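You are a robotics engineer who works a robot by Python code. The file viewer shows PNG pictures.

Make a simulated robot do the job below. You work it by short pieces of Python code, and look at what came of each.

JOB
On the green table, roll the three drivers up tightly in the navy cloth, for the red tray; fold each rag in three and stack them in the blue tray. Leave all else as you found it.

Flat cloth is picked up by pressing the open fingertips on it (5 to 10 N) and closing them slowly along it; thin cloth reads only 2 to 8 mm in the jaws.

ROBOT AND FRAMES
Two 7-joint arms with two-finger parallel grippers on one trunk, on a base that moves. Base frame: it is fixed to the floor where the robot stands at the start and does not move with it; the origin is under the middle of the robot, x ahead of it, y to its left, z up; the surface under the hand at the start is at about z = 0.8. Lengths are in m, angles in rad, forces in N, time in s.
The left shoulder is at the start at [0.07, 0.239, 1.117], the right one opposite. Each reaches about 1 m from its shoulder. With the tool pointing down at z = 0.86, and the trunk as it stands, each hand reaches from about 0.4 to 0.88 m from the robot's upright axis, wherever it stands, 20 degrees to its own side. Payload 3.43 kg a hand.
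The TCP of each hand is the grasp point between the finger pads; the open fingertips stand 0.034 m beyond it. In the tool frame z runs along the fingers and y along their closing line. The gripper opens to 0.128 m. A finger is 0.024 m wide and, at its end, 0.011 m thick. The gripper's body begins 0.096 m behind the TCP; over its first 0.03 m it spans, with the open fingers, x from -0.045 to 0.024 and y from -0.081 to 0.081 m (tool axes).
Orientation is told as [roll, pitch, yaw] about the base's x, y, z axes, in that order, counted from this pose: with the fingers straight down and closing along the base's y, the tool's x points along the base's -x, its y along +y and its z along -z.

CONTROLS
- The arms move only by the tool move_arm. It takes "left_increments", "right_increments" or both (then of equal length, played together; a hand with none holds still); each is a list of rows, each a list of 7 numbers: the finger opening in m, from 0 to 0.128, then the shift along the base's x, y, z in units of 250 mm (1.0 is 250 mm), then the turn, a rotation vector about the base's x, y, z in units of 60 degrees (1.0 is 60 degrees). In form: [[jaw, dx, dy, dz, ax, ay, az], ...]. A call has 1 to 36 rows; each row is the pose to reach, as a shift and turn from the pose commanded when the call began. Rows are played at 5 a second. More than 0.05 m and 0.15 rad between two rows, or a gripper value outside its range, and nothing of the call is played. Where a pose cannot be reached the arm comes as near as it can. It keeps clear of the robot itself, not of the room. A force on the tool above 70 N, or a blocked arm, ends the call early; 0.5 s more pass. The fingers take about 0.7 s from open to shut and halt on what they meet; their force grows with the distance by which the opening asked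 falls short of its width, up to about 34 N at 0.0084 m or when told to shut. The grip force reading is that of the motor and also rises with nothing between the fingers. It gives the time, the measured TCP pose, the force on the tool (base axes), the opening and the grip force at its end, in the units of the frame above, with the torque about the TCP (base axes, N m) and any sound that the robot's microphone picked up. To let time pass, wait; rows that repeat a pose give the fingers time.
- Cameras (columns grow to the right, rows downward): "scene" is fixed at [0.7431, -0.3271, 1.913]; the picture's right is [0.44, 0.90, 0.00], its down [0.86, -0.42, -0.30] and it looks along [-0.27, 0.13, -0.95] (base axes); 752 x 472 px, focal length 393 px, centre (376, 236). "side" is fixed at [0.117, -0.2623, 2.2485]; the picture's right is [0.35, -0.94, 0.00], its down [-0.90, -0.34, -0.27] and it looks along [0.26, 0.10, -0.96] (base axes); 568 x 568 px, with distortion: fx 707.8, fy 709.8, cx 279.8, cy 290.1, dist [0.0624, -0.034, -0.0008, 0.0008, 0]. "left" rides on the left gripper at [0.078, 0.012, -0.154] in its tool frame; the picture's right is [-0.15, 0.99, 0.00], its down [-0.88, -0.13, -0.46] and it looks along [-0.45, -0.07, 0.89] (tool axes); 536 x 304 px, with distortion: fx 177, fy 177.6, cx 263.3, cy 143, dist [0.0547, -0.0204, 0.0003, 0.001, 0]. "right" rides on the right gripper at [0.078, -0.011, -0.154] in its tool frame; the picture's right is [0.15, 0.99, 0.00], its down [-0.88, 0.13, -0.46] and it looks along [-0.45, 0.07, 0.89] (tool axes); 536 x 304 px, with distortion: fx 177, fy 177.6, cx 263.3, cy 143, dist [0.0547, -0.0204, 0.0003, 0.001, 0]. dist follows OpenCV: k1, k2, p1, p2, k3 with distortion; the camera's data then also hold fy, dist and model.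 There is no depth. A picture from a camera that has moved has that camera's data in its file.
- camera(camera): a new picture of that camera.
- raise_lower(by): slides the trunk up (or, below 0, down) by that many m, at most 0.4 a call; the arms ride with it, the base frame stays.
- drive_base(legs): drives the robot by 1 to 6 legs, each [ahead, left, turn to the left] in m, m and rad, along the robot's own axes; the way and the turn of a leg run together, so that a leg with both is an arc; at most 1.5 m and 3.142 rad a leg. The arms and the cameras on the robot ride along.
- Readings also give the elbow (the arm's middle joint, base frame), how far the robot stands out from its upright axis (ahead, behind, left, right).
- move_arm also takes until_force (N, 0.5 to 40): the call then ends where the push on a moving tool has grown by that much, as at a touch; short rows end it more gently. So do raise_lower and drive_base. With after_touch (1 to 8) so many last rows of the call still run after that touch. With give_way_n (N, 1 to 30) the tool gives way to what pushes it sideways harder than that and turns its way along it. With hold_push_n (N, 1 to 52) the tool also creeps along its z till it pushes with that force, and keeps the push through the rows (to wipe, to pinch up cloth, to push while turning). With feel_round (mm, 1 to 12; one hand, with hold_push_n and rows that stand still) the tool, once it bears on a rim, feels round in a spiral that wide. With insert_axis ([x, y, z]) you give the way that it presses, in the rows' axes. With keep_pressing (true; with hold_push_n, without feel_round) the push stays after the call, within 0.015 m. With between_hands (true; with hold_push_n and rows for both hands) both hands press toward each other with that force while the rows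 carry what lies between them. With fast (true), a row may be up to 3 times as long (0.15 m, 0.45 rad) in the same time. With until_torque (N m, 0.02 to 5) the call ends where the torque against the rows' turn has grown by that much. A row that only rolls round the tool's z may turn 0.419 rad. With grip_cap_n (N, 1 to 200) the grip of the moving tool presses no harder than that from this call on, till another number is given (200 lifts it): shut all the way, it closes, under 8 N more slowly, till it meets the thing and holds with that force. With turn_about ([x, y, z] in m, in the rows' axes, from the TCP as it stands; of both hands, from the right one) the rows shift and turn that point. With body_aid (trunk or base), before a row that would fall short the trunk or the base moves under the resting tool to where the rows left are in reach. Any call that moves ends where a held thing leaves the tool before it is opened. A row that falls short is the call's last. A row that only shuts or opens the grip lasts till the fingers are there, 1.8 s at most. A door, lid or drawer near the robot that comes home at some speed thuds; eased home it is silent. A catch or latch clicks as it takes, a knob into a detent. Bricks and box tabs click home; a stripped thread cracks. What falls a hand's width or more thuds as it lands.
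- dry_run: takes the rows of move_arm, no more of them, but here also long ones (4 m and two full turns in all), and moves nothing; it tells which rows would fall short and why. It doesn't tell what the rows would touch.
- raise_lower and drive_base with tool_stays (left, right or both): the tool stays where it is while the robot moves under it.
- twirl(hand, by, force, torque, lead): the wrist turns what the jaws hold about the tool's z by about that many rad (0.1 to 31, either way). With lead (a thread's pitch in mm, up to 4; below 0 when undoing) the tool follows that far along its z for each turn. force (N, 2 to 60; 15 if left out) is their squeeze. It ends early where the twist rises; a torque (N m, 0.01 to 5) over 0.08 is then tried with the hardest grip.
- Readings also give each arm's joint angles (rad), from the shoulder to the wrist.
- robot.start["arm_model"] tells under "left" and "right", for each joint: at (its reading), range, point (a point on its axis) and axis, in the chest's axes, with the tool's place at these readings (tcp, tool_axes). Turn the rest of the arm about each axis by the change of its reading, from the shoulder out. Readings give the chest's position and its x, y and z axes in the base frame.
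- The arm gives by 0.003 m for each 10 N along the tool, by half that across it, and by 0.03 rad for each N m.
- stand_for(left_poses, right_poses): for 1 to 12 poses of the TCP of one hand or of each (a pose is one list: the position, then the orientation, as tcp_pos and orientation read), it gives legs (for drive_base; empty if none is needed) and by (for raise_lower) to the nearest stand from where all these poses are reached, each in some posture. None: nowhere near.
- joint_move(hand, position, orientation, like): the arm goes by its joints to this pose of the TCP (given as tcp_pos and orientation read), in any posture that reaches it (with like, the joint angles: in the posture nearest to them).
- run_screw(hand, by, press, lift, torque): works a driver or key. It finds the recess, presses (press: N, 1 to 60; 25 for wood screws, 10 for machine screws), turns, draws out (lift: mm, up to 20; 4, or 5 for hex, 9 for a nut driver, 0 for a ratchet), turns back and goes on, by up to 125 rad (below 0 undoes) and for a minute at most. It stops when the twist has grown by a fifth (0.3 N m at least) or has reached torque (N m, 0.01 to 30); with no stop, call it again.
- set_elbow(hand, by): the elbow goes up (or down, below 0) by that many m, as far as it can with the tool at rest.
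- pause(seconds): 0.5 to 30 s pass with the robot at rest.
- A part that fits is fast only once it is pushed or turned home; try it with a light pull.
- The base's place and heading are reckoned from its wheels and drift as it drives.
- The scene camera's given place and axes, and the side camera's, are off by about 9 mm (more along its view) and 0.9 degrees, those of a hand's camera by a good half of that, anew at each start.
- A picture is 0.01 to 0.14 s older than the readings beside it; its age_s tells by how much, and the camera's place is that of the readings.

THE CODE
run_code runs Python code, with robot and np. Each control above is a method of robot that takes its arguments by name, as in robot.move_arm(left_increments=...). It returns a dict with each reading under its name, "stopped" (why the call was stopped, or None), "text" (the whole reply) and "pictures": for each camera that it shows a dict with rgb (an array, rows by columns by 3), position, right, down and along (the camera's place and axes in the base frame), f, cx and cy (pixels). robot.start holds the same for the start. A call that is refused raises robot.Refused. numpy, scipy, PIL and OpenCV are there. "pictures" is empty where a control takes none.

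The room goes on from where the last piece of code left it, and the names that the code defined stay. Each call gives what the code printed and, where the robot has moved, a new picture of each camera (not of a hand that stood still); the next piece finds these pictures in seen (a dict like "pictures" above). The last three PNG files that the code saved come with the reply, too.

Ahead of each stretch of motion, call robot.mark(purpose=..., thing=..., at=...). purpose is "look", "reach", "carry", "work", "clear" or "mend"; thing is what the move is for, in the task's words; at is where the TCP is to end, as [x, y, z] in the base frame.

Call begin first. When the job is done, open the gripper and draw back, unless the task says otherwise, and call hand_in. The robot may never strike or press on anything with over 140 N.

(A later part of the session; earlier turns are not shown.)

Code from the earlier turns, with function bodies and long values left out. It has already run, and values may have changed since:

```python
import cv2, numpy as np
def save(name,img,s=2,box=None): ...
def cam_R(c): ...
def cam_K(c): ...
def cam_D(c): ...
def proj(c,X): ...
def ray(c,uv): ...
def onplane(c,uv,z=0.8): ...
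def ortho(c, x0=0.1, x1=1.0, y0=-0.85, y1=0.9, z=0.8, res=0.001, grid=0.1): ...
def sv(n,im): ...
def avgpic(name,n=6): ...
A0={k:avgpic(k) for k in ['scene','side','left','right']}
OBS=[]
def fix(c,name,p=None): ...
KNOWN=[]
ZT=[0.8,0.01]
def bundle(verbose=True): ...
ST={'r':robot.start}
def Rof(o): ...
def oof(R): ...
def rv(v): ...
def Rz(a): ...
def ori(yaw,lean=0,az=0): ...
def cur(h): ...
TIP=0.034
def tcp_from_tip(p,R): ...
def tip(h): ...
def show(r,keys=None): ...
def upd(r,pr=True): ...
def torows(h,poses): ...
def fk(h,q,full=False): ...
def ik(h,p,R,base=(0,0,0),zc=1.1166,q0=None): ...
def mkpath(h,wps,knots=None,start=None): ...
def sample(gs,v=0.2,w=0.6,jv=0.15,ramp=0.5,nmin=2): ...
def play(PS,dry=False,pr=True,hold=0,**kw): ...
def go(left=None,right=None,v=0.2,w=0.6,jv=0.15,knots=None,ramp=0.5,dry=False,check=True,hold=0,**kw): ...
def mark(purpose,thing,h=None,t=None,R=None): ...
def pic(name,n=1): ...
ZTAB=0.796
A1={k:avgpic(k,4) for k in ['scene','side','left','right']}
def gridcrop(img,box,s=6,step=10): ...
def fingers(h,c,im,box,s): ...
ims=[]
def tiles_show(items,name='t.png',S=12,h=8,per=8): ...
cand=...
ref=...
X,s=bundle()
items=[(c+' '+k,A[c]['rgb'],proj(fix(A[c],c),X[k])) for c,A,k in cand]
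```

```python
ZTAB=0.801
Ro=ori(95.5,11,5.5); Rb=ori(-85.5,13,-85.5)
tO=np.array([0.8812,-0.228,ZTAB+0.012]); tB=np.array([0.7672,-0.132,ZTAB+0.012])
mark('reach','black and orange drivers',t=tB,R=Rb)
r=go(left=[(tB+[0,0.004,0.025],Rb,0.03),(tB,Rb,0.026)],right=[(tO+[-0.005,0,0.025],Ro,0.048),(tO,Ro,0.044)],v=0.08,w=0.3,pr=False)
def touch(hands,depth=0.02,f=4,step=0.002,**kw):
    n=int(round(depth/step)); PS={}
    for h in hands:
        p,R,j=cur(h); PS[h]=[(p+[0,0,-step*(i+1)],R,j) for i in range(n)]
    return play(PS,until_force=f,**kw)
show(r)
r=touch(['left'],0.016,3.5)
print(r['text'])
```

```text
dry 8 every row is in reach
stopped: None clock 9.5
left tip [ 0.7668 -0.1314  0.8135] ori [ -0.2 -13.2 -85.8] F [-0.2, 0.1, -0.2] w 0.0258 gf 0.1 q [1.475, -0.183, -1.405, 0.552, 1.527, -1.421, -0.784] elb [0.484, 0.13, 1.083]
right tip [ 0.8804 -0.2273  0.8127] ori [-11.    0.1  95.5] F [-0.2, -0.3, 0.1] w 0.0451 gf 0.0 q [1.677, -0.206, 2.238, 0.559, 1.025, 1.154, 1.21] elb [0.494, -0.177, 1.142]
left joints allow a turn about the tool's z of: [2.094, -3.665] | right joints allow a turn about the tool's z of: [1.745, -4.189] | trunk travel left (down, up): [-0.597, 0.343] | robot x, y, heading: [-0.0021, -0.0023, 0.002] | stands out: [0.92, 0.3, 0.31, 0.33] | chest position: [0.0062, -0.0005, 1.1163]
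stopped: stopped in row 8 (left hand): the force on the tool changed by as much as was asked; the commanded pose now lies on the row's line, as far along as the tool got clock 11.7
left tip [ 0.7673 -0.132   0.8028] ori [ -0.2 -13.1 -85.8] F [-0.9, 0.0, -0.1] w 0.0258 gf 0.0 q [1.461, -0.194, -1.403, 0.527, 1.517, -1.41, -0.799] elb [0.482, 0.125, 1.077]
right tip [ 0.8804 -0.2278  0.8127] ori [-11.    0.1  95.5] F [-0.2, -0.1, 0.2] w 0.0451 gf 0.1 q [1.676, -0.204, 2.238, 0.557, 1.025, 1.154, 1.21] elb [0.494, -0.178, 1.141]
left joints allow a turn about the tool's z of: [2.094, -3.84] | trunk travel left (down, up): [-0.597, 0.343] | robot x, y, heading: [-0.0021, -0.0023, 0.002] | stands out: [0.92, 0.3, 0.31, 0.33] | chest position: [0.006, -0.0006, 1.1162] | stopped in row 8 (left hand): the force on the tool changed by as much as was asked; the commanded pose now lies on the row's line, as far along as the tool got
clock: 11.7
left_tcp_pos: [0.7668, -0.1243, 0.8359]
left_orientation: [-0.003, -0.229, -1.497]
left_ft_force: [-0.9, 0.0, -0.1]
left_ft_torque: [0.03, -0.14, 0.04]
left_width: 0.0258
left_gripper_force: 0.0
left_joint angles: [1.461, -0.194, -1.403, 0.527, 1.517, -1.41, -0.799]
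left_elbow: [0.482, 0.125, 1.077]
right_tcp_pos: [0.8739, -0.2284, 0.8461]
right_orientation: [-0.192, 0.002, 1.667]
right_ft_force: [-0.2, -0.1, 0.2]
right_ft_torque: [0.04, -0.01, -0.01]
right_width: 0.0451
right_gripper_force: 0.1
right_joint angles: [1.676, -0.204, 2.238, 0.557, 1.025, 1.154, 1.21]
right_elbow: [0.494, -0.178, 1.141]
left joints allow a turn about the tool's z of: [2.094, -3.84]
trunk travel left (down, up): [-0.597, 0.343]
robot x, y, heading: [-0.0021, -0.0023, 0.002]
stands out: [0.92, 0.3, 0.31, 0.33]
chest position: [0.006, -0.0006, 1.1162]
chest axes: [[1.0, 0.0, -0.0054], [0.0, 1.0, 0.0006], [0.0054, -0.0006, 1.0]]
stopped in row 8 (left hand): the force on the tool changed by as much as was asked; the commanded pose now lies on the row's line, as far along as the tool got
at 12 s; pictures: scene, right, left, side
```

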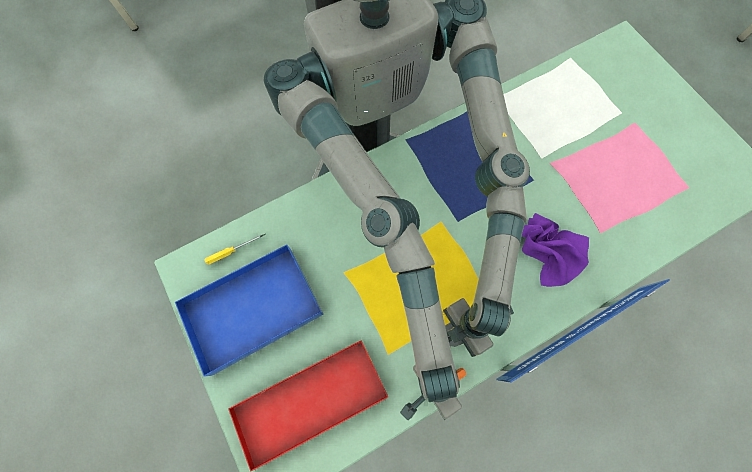

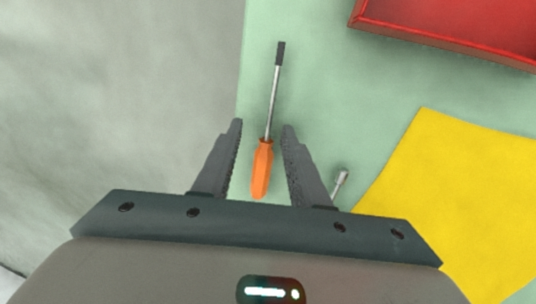

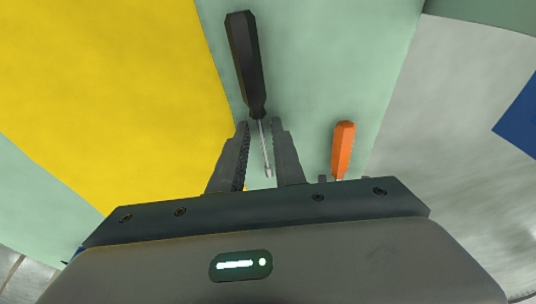

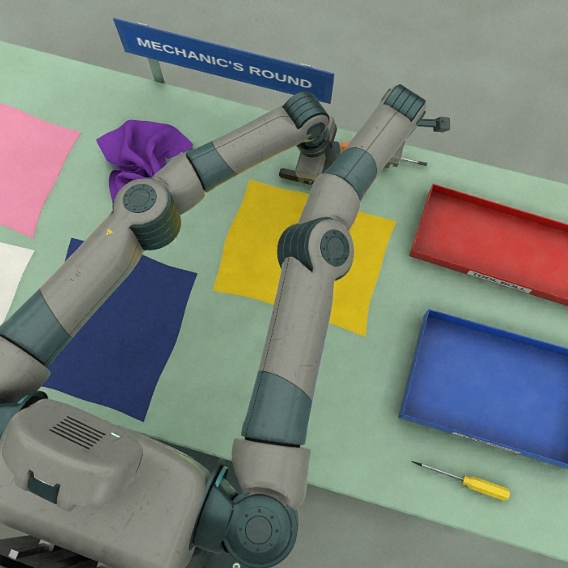

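```python
ZTAB=0.800; ZT[:]=[0.800,0.0005]; X,s=bundle()
tl=tip('left')+[0,0,0.0015]; tr=np.array([0.8812,-0.228,0.8068])
r=go(left=[(tl,None,0.022),(tl,None,0.0)],right=[(tr,Ro,0.038),(tr,Ro,0.012)],knots=[0,1,2.5],v=0.03,jv=0.035,hold=2,check=False)
if r['left_width']>0.002 and r['right_width']>0.018:
    mark('carry','black and orange drivers',t=[0.55,0.05,0.92])
    r=go(left=[(tl+[-0.005,0.005,0.05],None,None)],right=[(tr+[-0.012,0,0.05],None,None)],v=0.1)
```

```text
zt 0.8000607240716873 rms 0.23363823824908536
scene [ 0.0036 -0.0035 -0.0104 -0.0075  0.0121  0.0083]
side [-0.0006 -0.0029  0.0195 -0.002   0.0011 -0.0117]
left [ 0.0035  0.0013 -0.0085  0.0024 -0.007   0.0099]
right [ 0.0023 -0.0032 -0.0049  0.0103 -0.0001 -0.004 ]
stopped: None clock 24.7
left tip [ 0.7665 -0.1318  0.8037] ori [ -0.1 -13.1 -85.8] F [-0.7, -0.4, -0.8] w 0.0053 gf 7.4 q [1.461, -0.183, -1.403, 0.552, 1.513, -1.41, -0.785] elb [0.483, 0.129, 1.077]
right tip [ 0.8812 -0.2276  0.8065] ori [-11.    0.2  95.5] F [-0.2, -0.1, 0.4] w 0.0129 gf 0.0 q [1.663, -0.201, 2.234, 0.541, 1.025, 1.152, 1.218] elb [0.495, -0.179, 1.136]
left joints allow a turn about the tool's z of: [2.094, -3.84] | right joints allow a turn about the tool's z of: [1.745, -4.189] | trunk travel left (down, up): [-0.597, 0.343] | robot x, y, heading: [-0.0021, -0.0023, 0.002] | stands out: [0.92, 0.3, 0.31, 0.33] | chest position: [0.0063, -0.0008, 1.1163]
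at 25 s; pictures: scene, right, left, side
```

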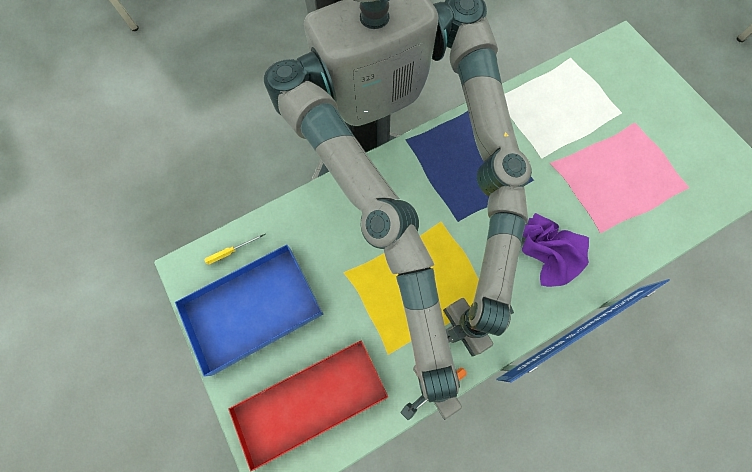

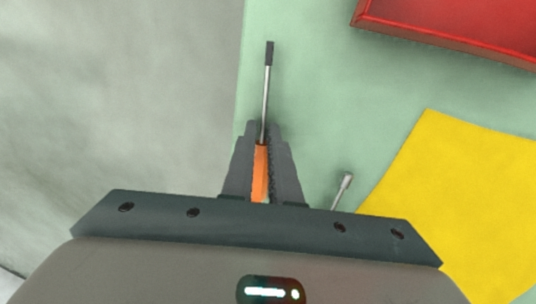

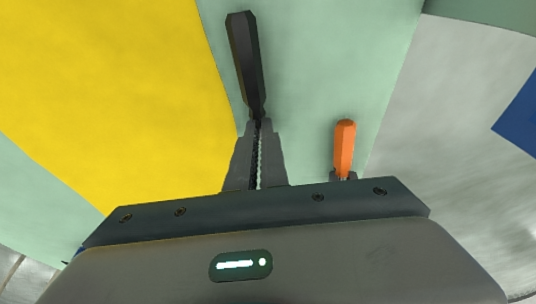

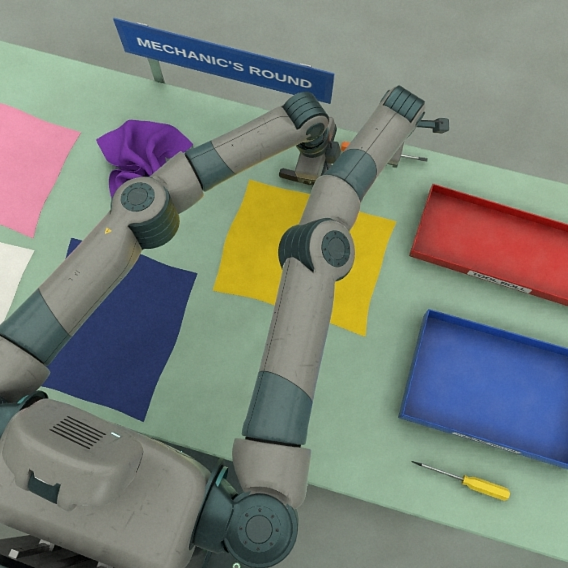

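```python
A2={k:pic(k,4) for k in ['scene','side','left','right']}
a=gridcrop(A2['right']['rgb'],(200,30,340,210),5); fingers('right',A2['right'],a,(200,30,340,210),5)
b=gridcrop(A2['left']['rgb'],(230,30,380,210),5); fingers('right',A2['left'],b,(230,30,380,210),5)
sv('a.png',np.hstack([a,b]))
sv('b.png',np.hstack([ortho(A2[h],0.68,0.94,-0.42,0.05,z=0.812,res=0.0005,grid=0.02) for h in ['left','right']]))
sv('c.png',np.hstack([gridcrop(A2['scene']['rgb'],(370,300,510,440),6),gridcrop(A2['side']['rgb'],(300,80,440,220),6)]))
```

```text
at 25 s; pictures: a.png, b.png, c.png
```

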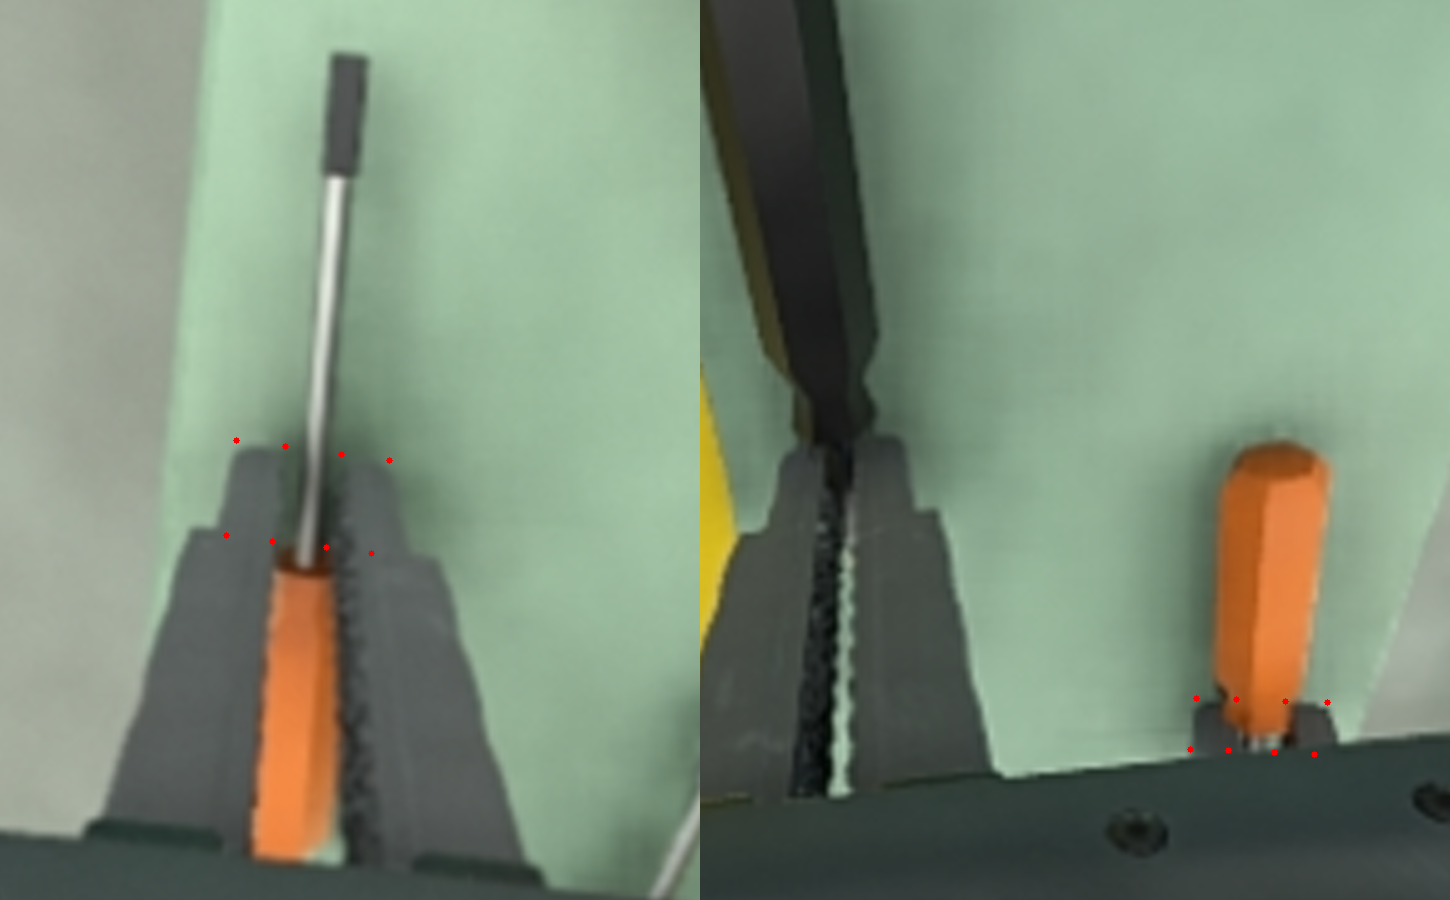

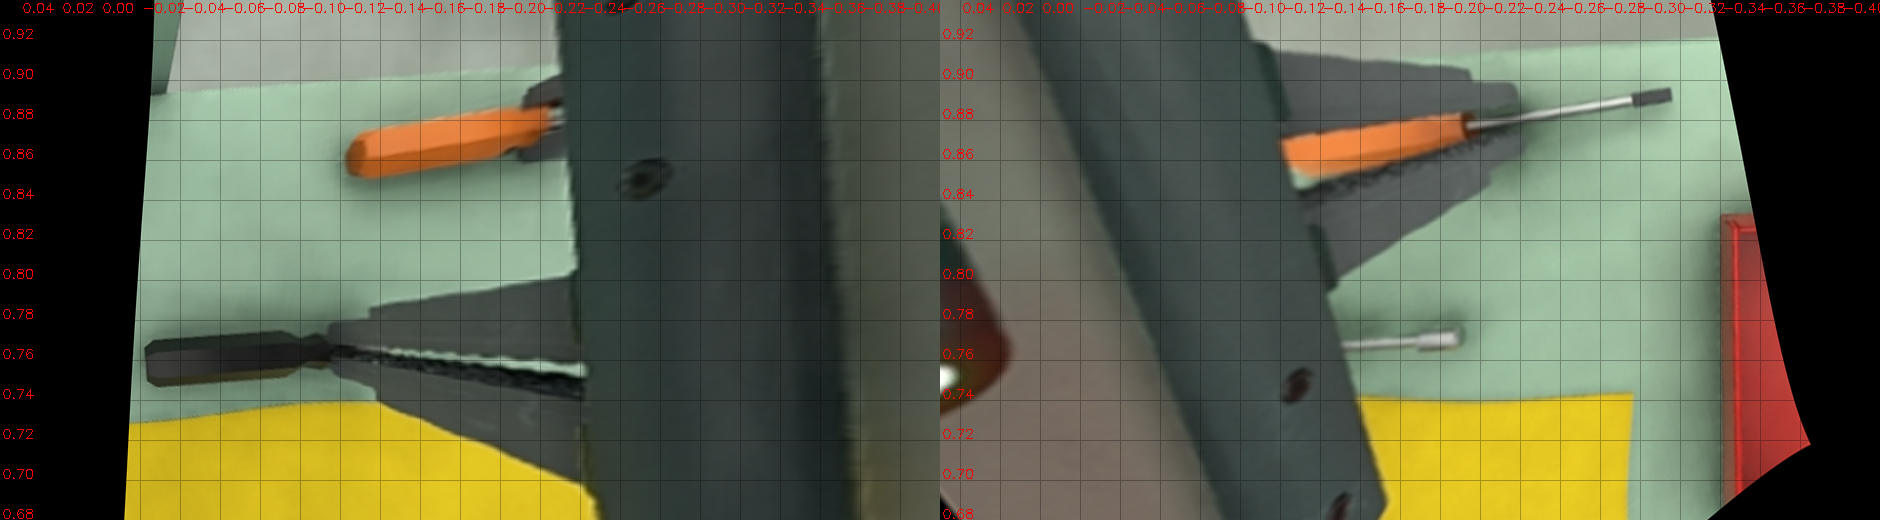

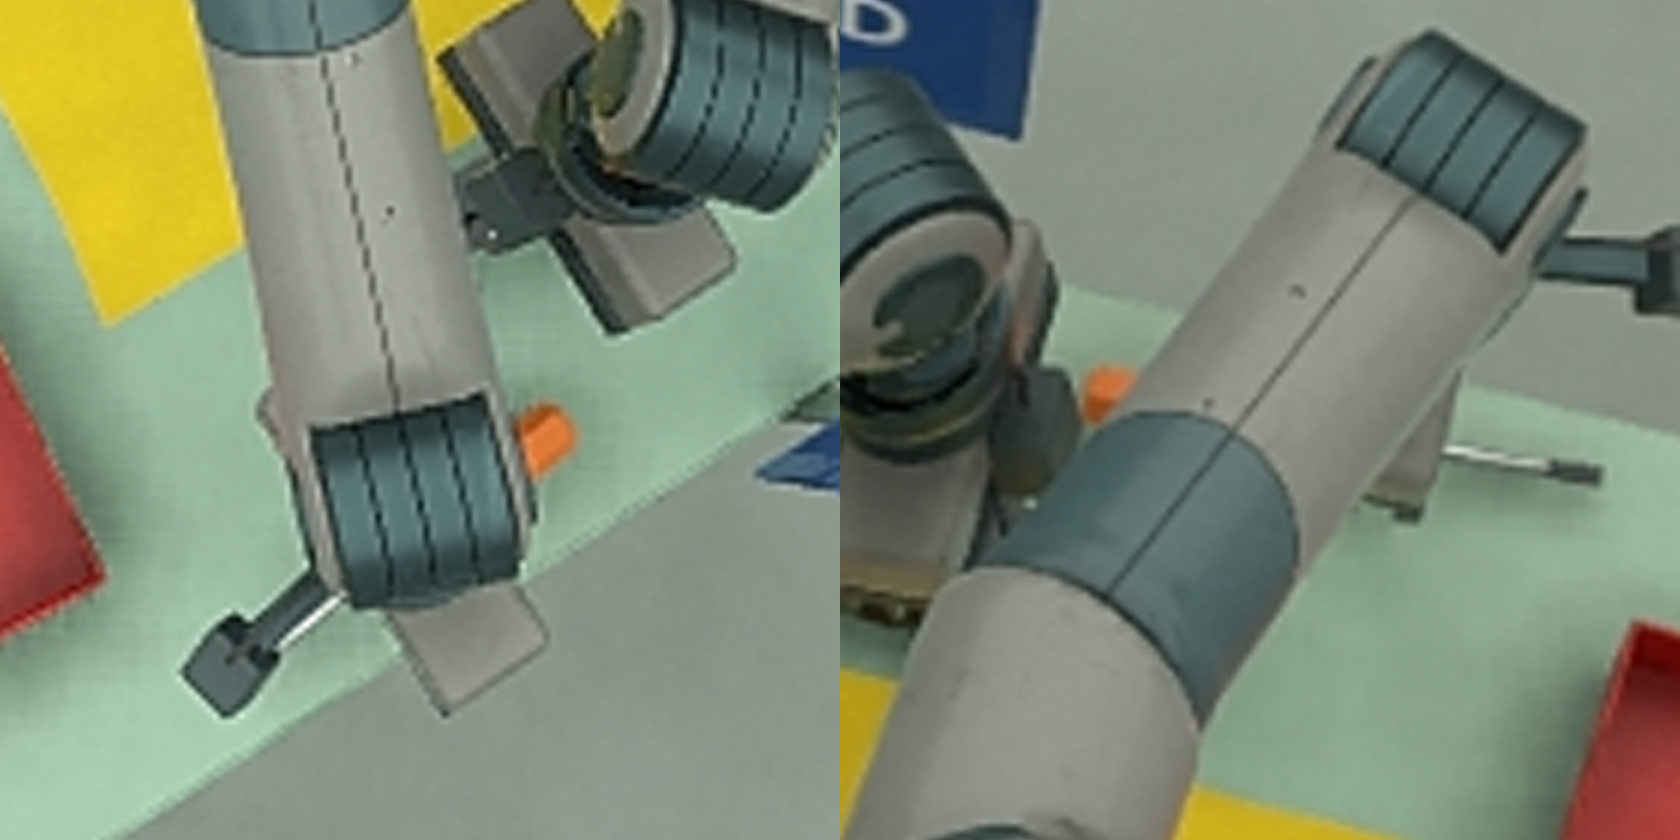

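```python
Ro=ori(99,11,9)
tr=np.array([0.8805,-0.2305,0.8048])
p=tcp_from_tip(tr,Ro)
mark('reach','orange driver',t=tr,R=Ro)
r=play({'right':[(p,Ro,0.0129),(p,Ro,0.0129),(p,Ro,0.0),(p,Ro,0.0),(p,Ro,0.0)]})
```

```text
stopped: None clock 26.4
left tip [ 0.7664 -0.1318  0.8037] ori [ -0.1 -13.1 -85.8] F [-0.3, -0.3, -0.4] w 0.0053 gf 7.3 q [1.461, -0.185, -1.401, 0.55, 1.513, -1.41, -0.787] elb [0.483, 0.129, 1.076]
right tip [ 0.8805 -0.2303  0.8054] ori [-11.1  -0.5  98.9] F [-0.3, 0.0, 1.5] w 0.0045 gf 33.9 q [1.667, -0.188, 2.25, 0.548, 1.035, 1.15, 1.138] elb [0.496, -0.184, 1.137]
right joints allow a turn about the tool's z of: [1.745, -4.189] | trunk travel left (down, up): [-0.597, 0.343] | robot x, y, heading: [-0.0021, -0.0023, 0.002] | stands out: [0.92, 0.3, 0.31, 0.34] | chest position: [0.0061, -0.0008, 1.1163]
at 26 s; pictures: scene, right, side
```

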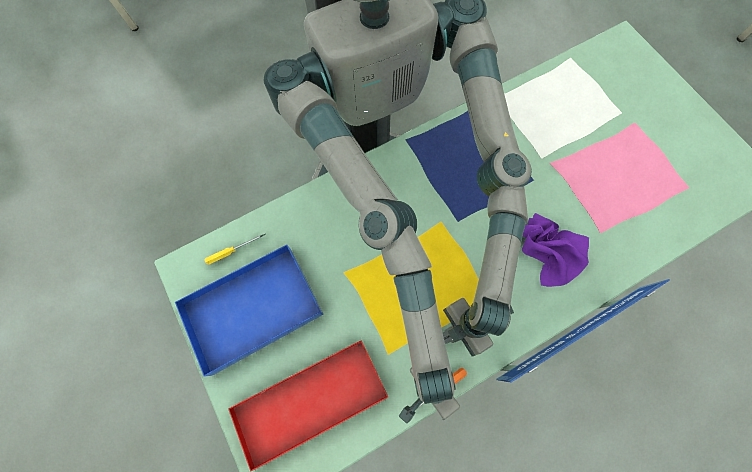

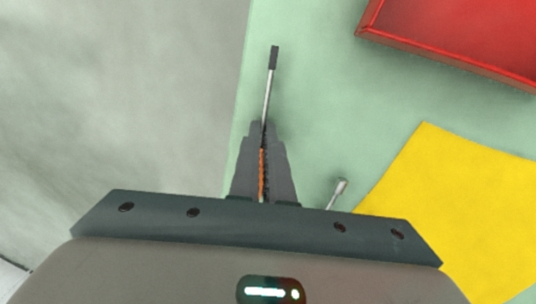

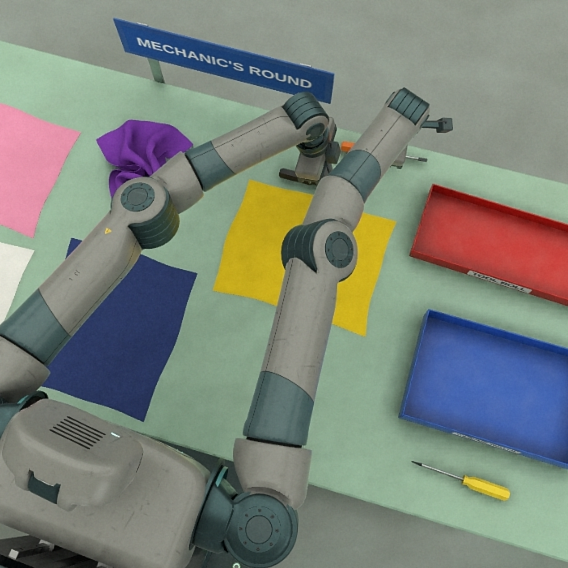

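```python
_mk=mkpath
def mkpath(h,wps,knots=None,start=None):
    g=_mk(h,wps,knots,start)
    def g2(s):
        p,R,j=g(s); return p,R,(0.0 if j<0.0015 else round(j,5))
    return g2
mark('carry','black and orange drivers',t=[0.34,0.18,0.85])
r=go(left=[(tip('left')+[-0.005,0.005,0.03],None,0.0),(tip('left')+[-0.03,0.09,0.085],None,0.0)],right=[(tip('right')+[-0.006,0,0.03],None,0.0),(tip('right')+[-0.07,0,0.085],ori(93,11,3),0.0)],v=0.12)
sc=fix(A0['scene'],'scene'); print(onplane(sc,[(135,28),(742,38),(375,0),(300,0),(500,0)],0.0))
```

```text
dry 9 every row is in reach
stopped: None clock 29.5
left tip [ 0.7364 -0.0424  0.8886] ori [ -0.1 -13.2 -85.8] F [-0.5, 0.0, -0.8] w 0.0053 gf 6.9 q [1.527, 0.133, -1.353, 1.068, 1.552, -1.541, -0.571] elb [0.499, 0.264, 1.105]
right tip [ 0.8108 -0.2306  0.8904] ori [-11.1   0.4  93.2] F [0.5, 0.3, -1.0] w 0.0045 gf 33.9 q [1.962, -0.384, 2.323, 1.124, 1.065, 1.072, 0.976] elb [0.454, -0.101, 1.25]
left joints allow a turn about the tool's z of: [2.269, -3.491] | right joints allow a turn about the tool's z of: [0.175, -4.014] | trunk travel left (down, up): [-0.597, 0.343] | robot x, y, heading: [-0.0021, -0.0023, 0.002] | stands out: [0.85, 0.3, 0.35, 0.33] | chest position: [0.0062, -0.0, 1.1158]
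[[-1.6946 -0.8322  0.    ]
 [ 0.0171  2.4664  0.    ]
 [-1.2367  0.6042  0.    ]
 [-1.4483  0.1762  0.    ]
 [-0.8862  1.3132  0.    ]]
at 30 s; pictures: scene, right, left, side
```

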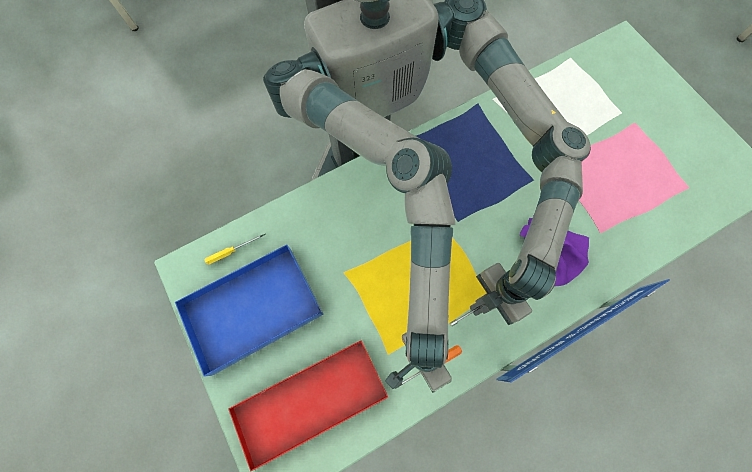

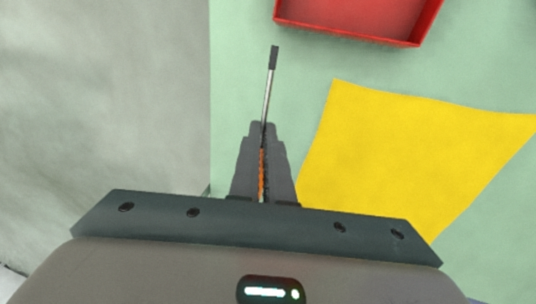

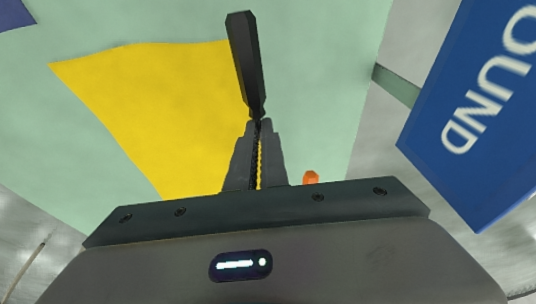

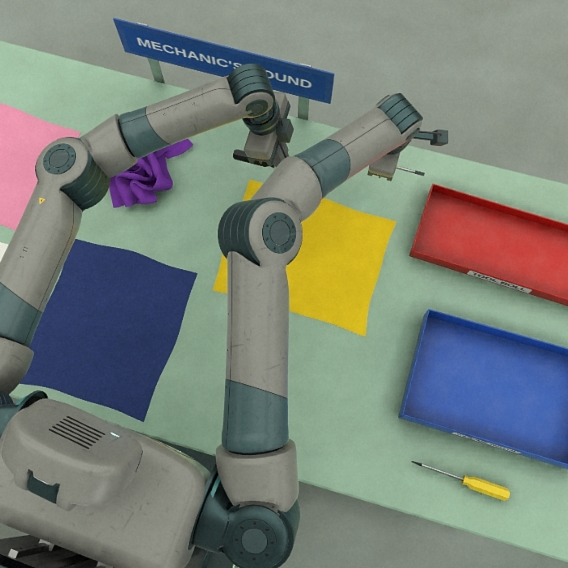

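```python
r=upd(robot.drive_base(legs=[[-0.26,0.17,0.0]]))
```

```text
stopped: None clock 32.3
left tip [0.4783 0.1277 0.8883] ori [ -0.1 -13.2 -85.8] F [-1.0, 0.0, -1.2] w 0.0053 gf 6.9 q [1.527, 0.133, -1.353, 1.068, 1.552, -1.539, -0.571] elb [0.24, 0.434, 1.105]
right tip [ 0.5528 -0.0606  0.8901] ori [-11.    0.5  93.2] F [-0.1, -0.2, -0.8] w 0.0045 gf 34.3 q [1.962, -0.384, 2.321, 1.122, 1.065, 1.072, 0.976] elb [0.196, 0.069, 1.25]
trunk travel left (down, up): [-0.596, 0.344] | robot x, y, heading: [-0.2592, 0.1678, 0.002] | stands out: [0.85, 0.3, 0.35, 0.33] | chest position: [-0.2519, 0.1697, 1.1158]
at 32 s; pictures: scene, right, left, side
```

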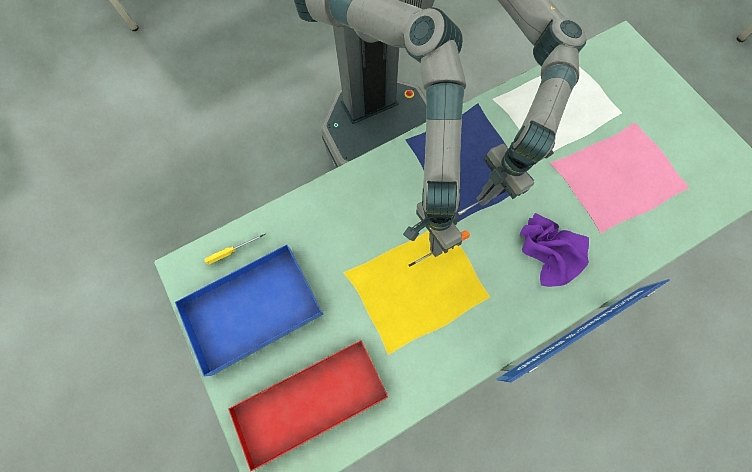

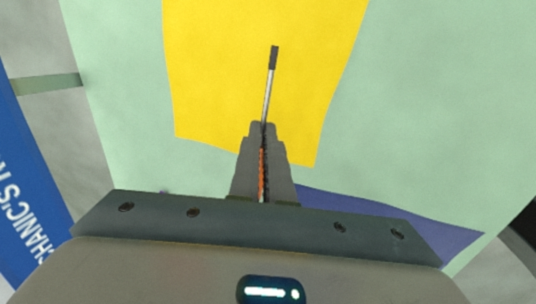

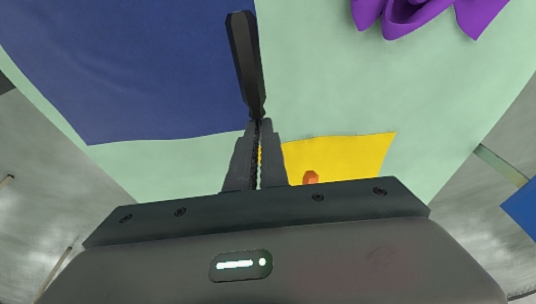

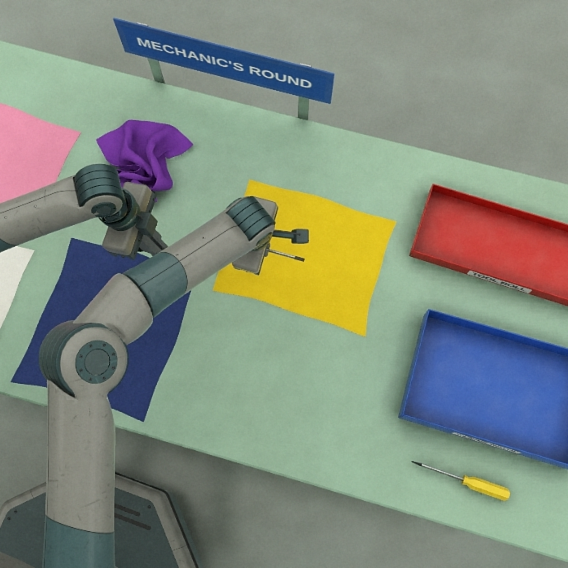

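```python
A3={k:pic(k,4) for k in ['scene','side','left','right']}
cand=[('left','nNR'),('left','yFL'),('right','yFL'),('right','yNL'),('right','nNR')]
items=[(c+' '+k,A3[c]['rgb'],proj(A3[c],X[k])) for c,k in cand]
tiles_show(items)
sv('p.png',np.hstack([ortho(A3[c],0.52,0.82,0.12,0.42,z=0.803,res=0.0004,grid=0.05) for c in ['scene','side']]))
YAW=2.9
U=np.array([np.cos(np.radians(YAW)),np.sin(np.radians(YAW)),0]); W=np.array([-U[1],U[0],0]); Z=np.array([0,0,1.])
NC=np.mean([X[k] for k in ['nFL','nFR','nNL','nNR']],0); NC[2]=0.8; print(NC)
def nv(u,w,z): return NC+U*u+W*w+Z*z
Ro=ori(90+YAW,11,YAW); Rb=ori(-90+YAW,13,-90+YAW)
tO=nv(0.015,-0.023,0.0085); print(tO)
L=[([0.46,0.36,0.91],Rb,0.0)]
Rr=[(tO+[0.05,-0.08,0.07],Ro,0.0),(tO+[0,0,0.025],Ro,0.0)]
go(left=L,right=Rr,dry=True)
```

```text
[0.3136 0.198  0.8   ]
[0.3298 0.1758 0.8085]
dry 12 right hand would fall short: row 3, 4, 5, 6, 7, 8, 9, 10, 11, 12 (row 3: the arm would meet the robot's body; short by 0.029 m and 0.0 rad; another posture of the arm reaches the last pose; with body_aid the robot looks for a place from which the rows are in reach)
at 32 s; pictures: scene, side, t.png, p.png
```

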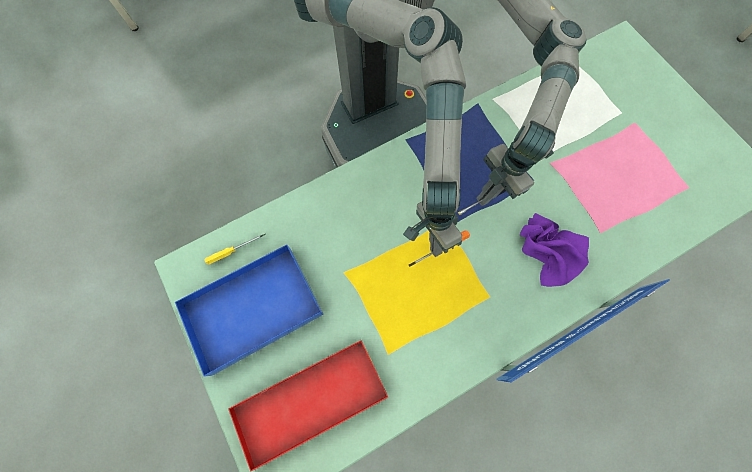

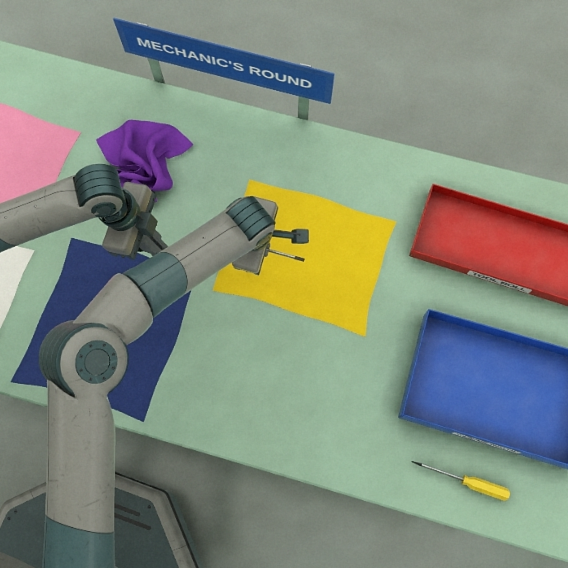

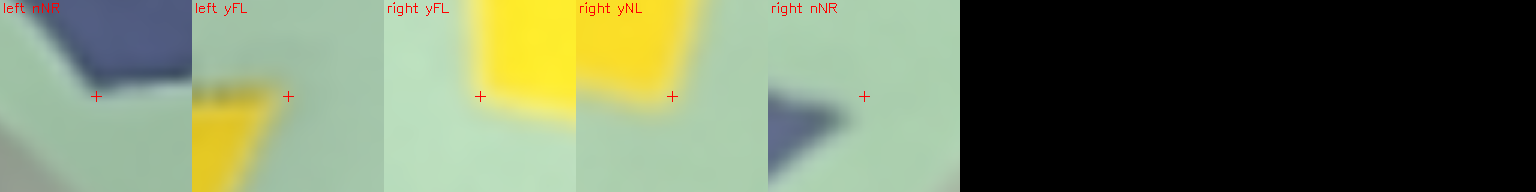

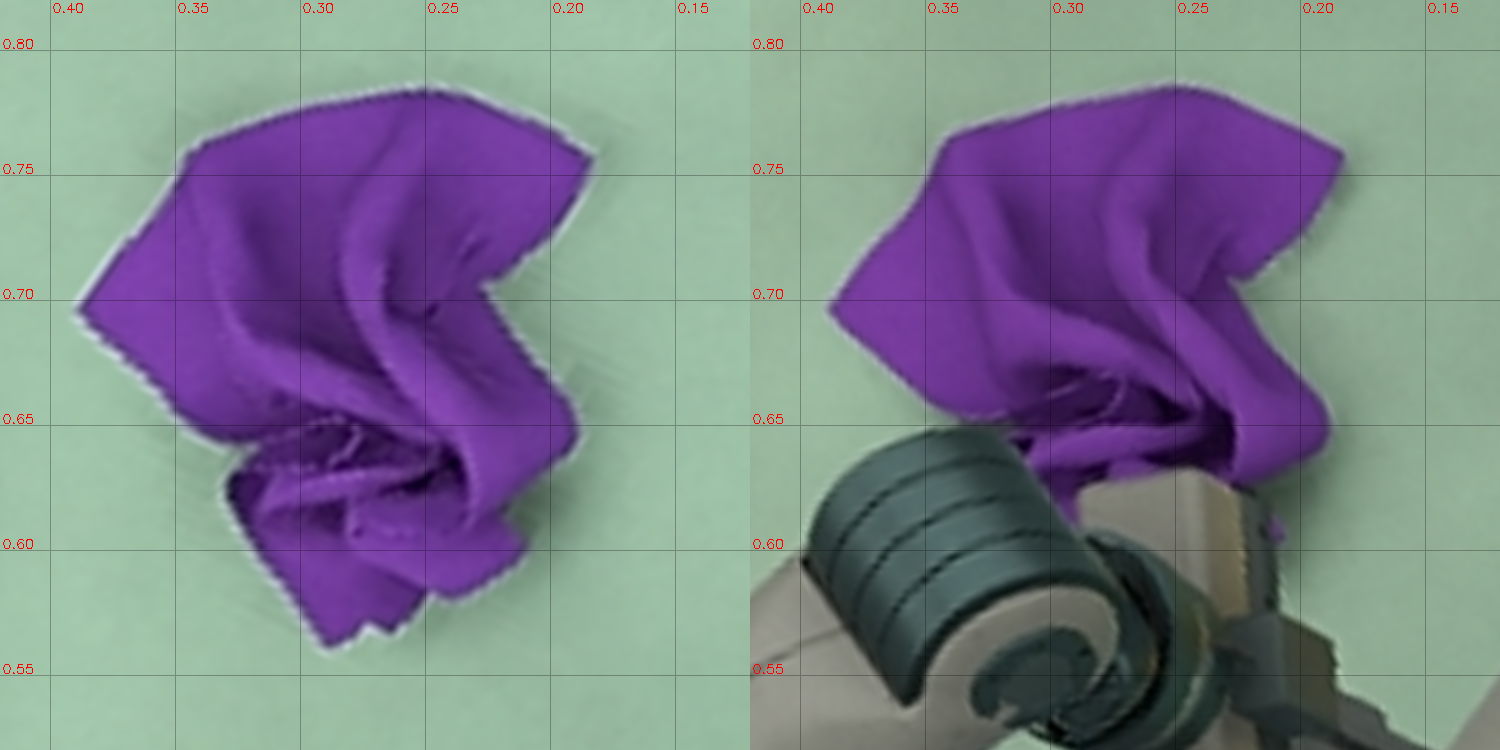

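```python
tB=nv(0.043,-0.023,0.0068)
mark('carry','black driver',t=tB,R=Rb)
r=go(left=[(tB+[0.01,-0.005,0.04],Rb,0.0),(tB,Rb,0.0)],v=0.11,ramp=0.7)
```

```text
dry 12 every row is in reach
stopped: None clock 35.0
left tip [0.3574 0.1778 0.8073] ori [  0.  -13.2 -87. ] F [-0.8, -0.4, -1.1] w 0.0053 gf 7.4 q [1.374, 0.4, -1.4, 1.674, 1.456, -1.459, -0.271] elb [0.212, 0.546, 1.042]
right tip [ 0.5525 -0.0602  0.8906] ori [-11.1   0.5  93.2] F [-0.5, 0.3, -0.4] w 0.0045 gf 33.3 q [1.962, -0.384, 2.321, 1.122, 1.065, 1.072, 0.977] elb [0.196, 0.069, 1.25]
left joints allow a turn about the tool's z of: [2.618, -3.316] | trunk travel left (down, up): [-0.596, 0.344] | robot x, y, heading: [-0.2592, 0.1677, 0.002] | stands out: [0.85, 0.3, 0.45, 0.33] | chest position: [-0.2525, 0.1703, 1.1156]
at 35 s; pictures: scene, left, side
```

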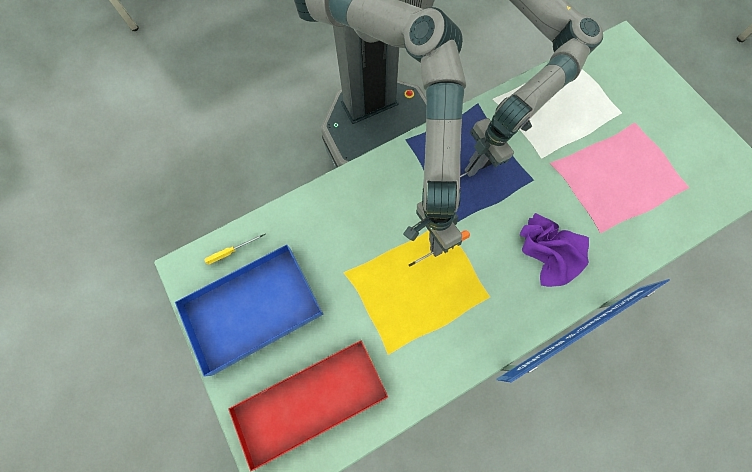

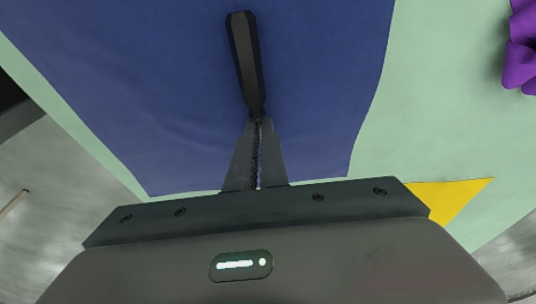

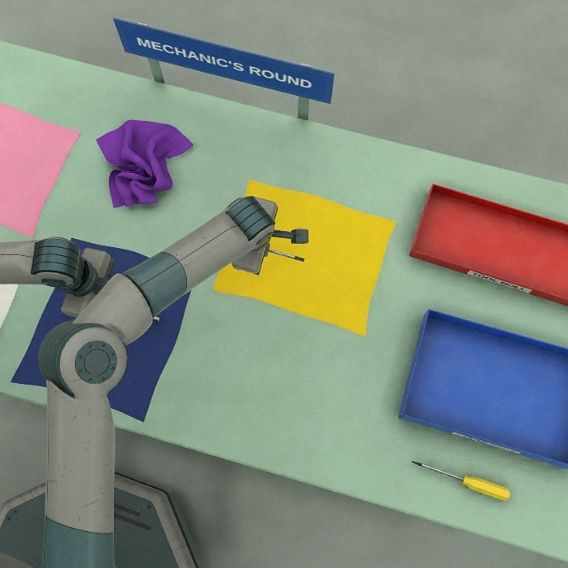

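```python
t0=tip('left'); wait=nv(0.15,0.17,0.10)
mark('clear','black driver',t=wait,R=ori(-90+YAW))
r=go(left=[(t0,None,0.022),(t0+[0,0.008,0.04],None,0.026),(wait,ori(-90+YAW),0.04)],knots=[0,0.04,0.08,0.28],v=0.18,jv=0.05)
def basepose(): return ST['r']['robot x, y, heading'],ST['r']['chest position'][2]
tO=nv(0.0165,-0.0205,0.0085); hov=tO+[0,-0.02,0.085]
b,zc=basepose()
q,e1,e2=ik('right',tcp_from_tip(hov,Ro),Ro,b,zc,q0=[1.55,0.4,1.4,1.7,1.5,1.5,0.3]); print(q,e1,e2)
# preview of a straight joint-space swing
q1=np.array(ST['r']['right_joint angles'])
for s_ in np.linspace(0,1,6):
    p,R,pts=fk('right',q1+(q-q1)*s_,True); off=np.array([b[0]+0.0066,b[1],zc]); print(p+off+R[:,2]*TIP,np.round(np.degrees(oof(R))),pts[3]+off)
```

```text
dry 13 every row is in reach
stopped: None clock 43.7
left tip [0.4549 0.375  0.8996] ori [ -0.1   0.  -87.2] F [-0.7, -0.1, -0.3] w 0.0386 gf 0.1 q [1.564, 0.522, -1.395, 1.347, 1.522, -1.735, -0.702] elb [0.199, 0.595, 1.12]
right tip [ 0.5526 -0.0598  0.8908] ori [-11.1   0.5  93.2] F [-0.3, -0.2, -0.8] w 0.0045 gf 34.0 q [1.96, -0.384, 2.323, 1.122, 1.066, 1.07, 0.976] elb [0.196, 0.069, 1.251]
left joints allow a turn about the tool's z of: [2.269, -3.665] | trunk travel left (down, up): [-0.596, 0.344] | robot x, y, heading: [-0.2592, 0.1677, 0.002] | stands out: [0.85, 0.3, 0.51, 0.33] | chest position: [-0.2524, 0.1707, 1.1167]
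[ 1.6326 -0.3714  2.5356  0.0649  0.6841  1.9771  1.8742] 0.11796716329755949 0.5916869598667012
[ 0.55   -0.062   0.8981] [-12.   0.  93.] [0.1966 0.0672 1.2523]
[0.5416 0.0137 0.8811] [-4. -4. 95.] [0.205  0.0671 1.226 ]
[0.5202 0.0756 0.8733] [ 5. -6. 95.] [0.2115 0.067  1.1992]
[0.4915 0.1225 0.8743] [12. -5. 95.] [0.2161 0.0669 1.172 ]
[0.4599 0.1548 0.8831] [18. -2. 94.] [0.2189 0.0669 1.1446]
[0.4279 0.1739 0.898 ] [23.  4. 93.] [0.2198 0.0669 1.1172]
at 44 s; pictures: scene, left, side
```

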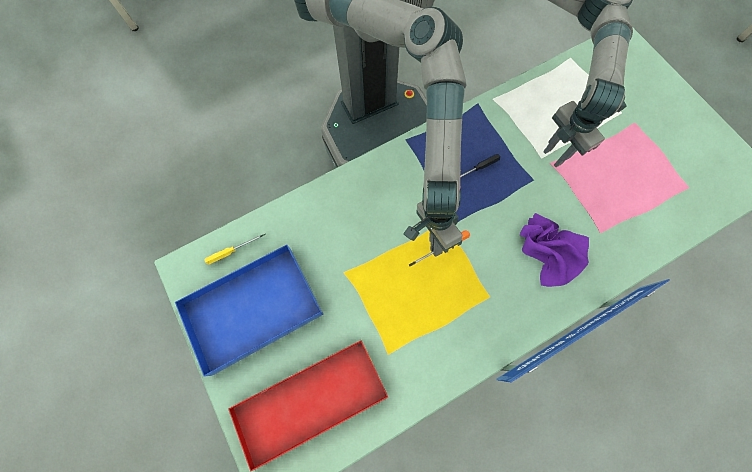

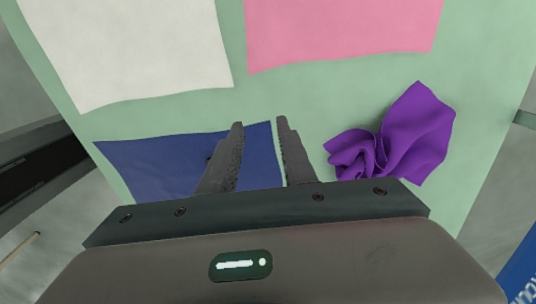

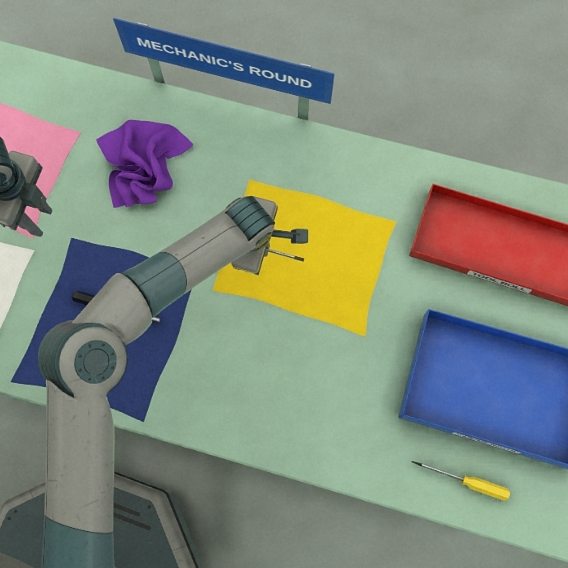

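```python
off=np.array([b[0]+0.0066,b[1],zc])
for hv in [tO+[0,-0.02,0.12], tO+[0.1,-0.15,0.14]]:
  for q0 in ([1.55,0.4,-1.4,1.7,1.5,-1.5,0.3],[1.55,0.4,-1.4,1.7,-1.6,1.5,0.3],[1.55,0.4,-1.4,1.7,-1.6,1.5,2.5]):
    q,e1,e2=ik('right',tcp_from_tip(hv,Ro),Ro,b,zc,q0=q0); print(q,round(e1,4),round(e2,4))
    if e1<0.002 and e2<0.01:
        for s_ in np.linspace(0,1,7):
            p,R,pts=fk('right',q1+(q-q1)*s_,True); print('   ',p+off+R[:,2]*TIP,np.round(np.degrees(oof(R))),pts[3]+off)
```

```text
[ 1.6593  0.3259 -1.4809  1.8274  1.4948 -1.6408 -0.1243] 0.0 0.0
    [ 0.55   -0.062   0.8981] [-12.   0.  93.] [0.1966 0.0672 1.2523]
    [ 0.5441 -0.4492  1.1577] [-46.  43.  63.] [0.2115 0.01   1.2557]
    [ 0.3562 -0.5392  1.5621] [-135.   54.  -28.] [ 0.218  -0.0363  1.2564]
    [ 0.1986 -0.242   1.827 ] [-175.    7.  -76.] [ 0.2218 -0.072   1.2494]
    [0.217  0.1782 1.7261] [-174.  -52. -103.] [ 0.2262 -0.1024  1.2306]
    [0.3237 0.348  1.3208] [-36. -61. 109.] [ 0.2298 -0.1354  1.1991]
    [0.3311 0.1572 0.9285] [-11.  -0.  93.] [ 0.2272 -0.1775  1.1588]
[ 1.4319  0.2728 -1.184   1.8273 -1.8158  1.915   2.972 ] 0.0 0.0
    [ 0.55   -0.062   0.8981] [-12.   0.  93.] [0.1966 0.0672 1.2523]
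    [ 0.3682 -0.4136  1.0609] [-9. 43. 54.] [0.2162 0.014  1.2387]
    [ 0.1255 -0.4565  1.3545] [-80.  55. -47.] [ 0.2275 -0.0302  1.2224]
    [ 0.0129 -0.1949  1.5449] [-103.    8. -102.] [ 0.2345 -0.0649  1.1999]
    [0.0869 0.1223 1.475 ] [ -82.  -40. -148.] [ 0.239  -0.0937  1.1677]
    [0.2363 0.251  1.2067] [-21. -39. 131.] [ 0.2394 -0.1226  1.1244]
    [0.3311 0.1572 0.9285] [-11.  -0.  93.] [ 0.2315 -0.1575  1.073 ]
[ 2.0949  0.2418 -2.0512  1.8274 -1.326   1.1106  2.972 ] 0.0 0.0
    [ 0.55   -0.062   0.8981] [-12.   0.  93.] [0.1966 0.0672 1.2523]
    [ 0.3896 -0.4499  1.1982] [-34.  40.  40.] [0.1982 0.0157 1.2866]
    [ 0.0558 -0.448   1.5557] [-87.  29. -39.] [ 0.1898 -0.0208  1.3174]
    [-0.1715 -0.0902  1.6957] [-98. -15. -87.] [ 0.1816 -0.045   1.3365]
    [-0.1169  0.2943  1.535 ] [ -67.  -50. -150.] [ 0.1801 -0.067   1.3406]
    [0.128  0.3931 1.2104] [-16. -36. 131.] [ 0.1841 -0.0984  1.3321]
    [0.3311 0.1572 0.9285] [-11.   0.  93.] [ 0.1859 -0.1456  1.3174]
[ 1.6629  0.5201 -1.4585  1.6045  1.4942 -1.6294 -0.5412] 0.0 0.0
    [ 0.55   -0.062   0.8981] [-12.   0.  93.] [0.1966 0.0672 1.2523]
    [ 0.5491 -0.4605  1.1582] [-44.  45.  67.] [ 0.2137 -0.0037  1.2566]
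    [ 0.3686 -0.5683  1.5551] [-147.   61.  -41.] [ 0.2192 -0.0642  1.2571]
    [ 0.245  -0.2999  1.8223] [178.   9. -92.] [ 0.2195 -0.1139  1.2495]
    [0.3176 0.0811 1.7385] [-169.  -49. -126.] [ 0.2184 -0.1578  1.2302]
    [0.4546 0.2193 1.3476] [-53. -55. 114.] [ 0.2136 -0.2033  1.1985]
    [0.4309 0.027  0.9485] [-11.   0.  93.] [ 0.1987 -0.2559  1.1583]
[ 1.5882  0.5089 -1.3419  1.6044 -1.7114  1.7108  2.5913] 0.0 0.0
    [ 0.55   -0.062   0.8981] [-12.   0.  93.] [0.1966 0.0672 1.2523]
    [ 0.3791 -0.4394  1.089 ] [-12.  43.  56.] [ 0.2155 -0.0028  1.251 ]
    [ 0.1182 -0.4961  1.3995] [-80.  59. -44.] [ 0.2228 -0.0632  1.2459]
    [ 0.0002 -0.2288  1.6072] [-107.   15. -104.] [ 0.2245 -0.1132  1.2335]
    [0.1142 0.095  1.5459] [ -90.  -31. -148.] [ 0.2235 -0.1571  1.2103]
    [0.3213 0.1958 1.259 ] [-34. -39. 137.] [ 0.2181 -0.2016  1.1757]
    [0.4309 0.027  0.9485] [-11.  -0.  93.] [ 0.2023 -0.2521  1.1332]
[ 1.6541  0.5192 -1.4452  1.6044 -1.6546  1.6385  2.5995] 0.0 0.0
    [ 0.55   -0.062   0.8981] [-12.   0.  93.] [0.1966 0.0672 1.2523]
    [ 0.3807 -0.4447  1.103 ] [-15.  43.  54.] [ 0.214  -0.0036  1.256 ]
    [ 0.1106 -0.497   1.4204] [-81.  56. -44.] [ 0.2196 -0.0641  1.2558]
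    [-0.0174 -0.2185  1.625 ] [-106.   13. -102.] [ 0.2201 -0.1139  1.2477]
    [0.0966 0.1132 1.5566] [ -89.  -32. -148.] [ 0.219  -0.1578  1.2279]
    [0.3135 0.2106 1.2636] [-33. -39. 136.] [ 0.2142 -0.2032  1.1959]
    [0.4309 0.027  0.9485] [-11.  -0.  93.] [ 0.1992 -0.2556  1.1554]
at 44 s; pictures: none, as the robot has not moved
```

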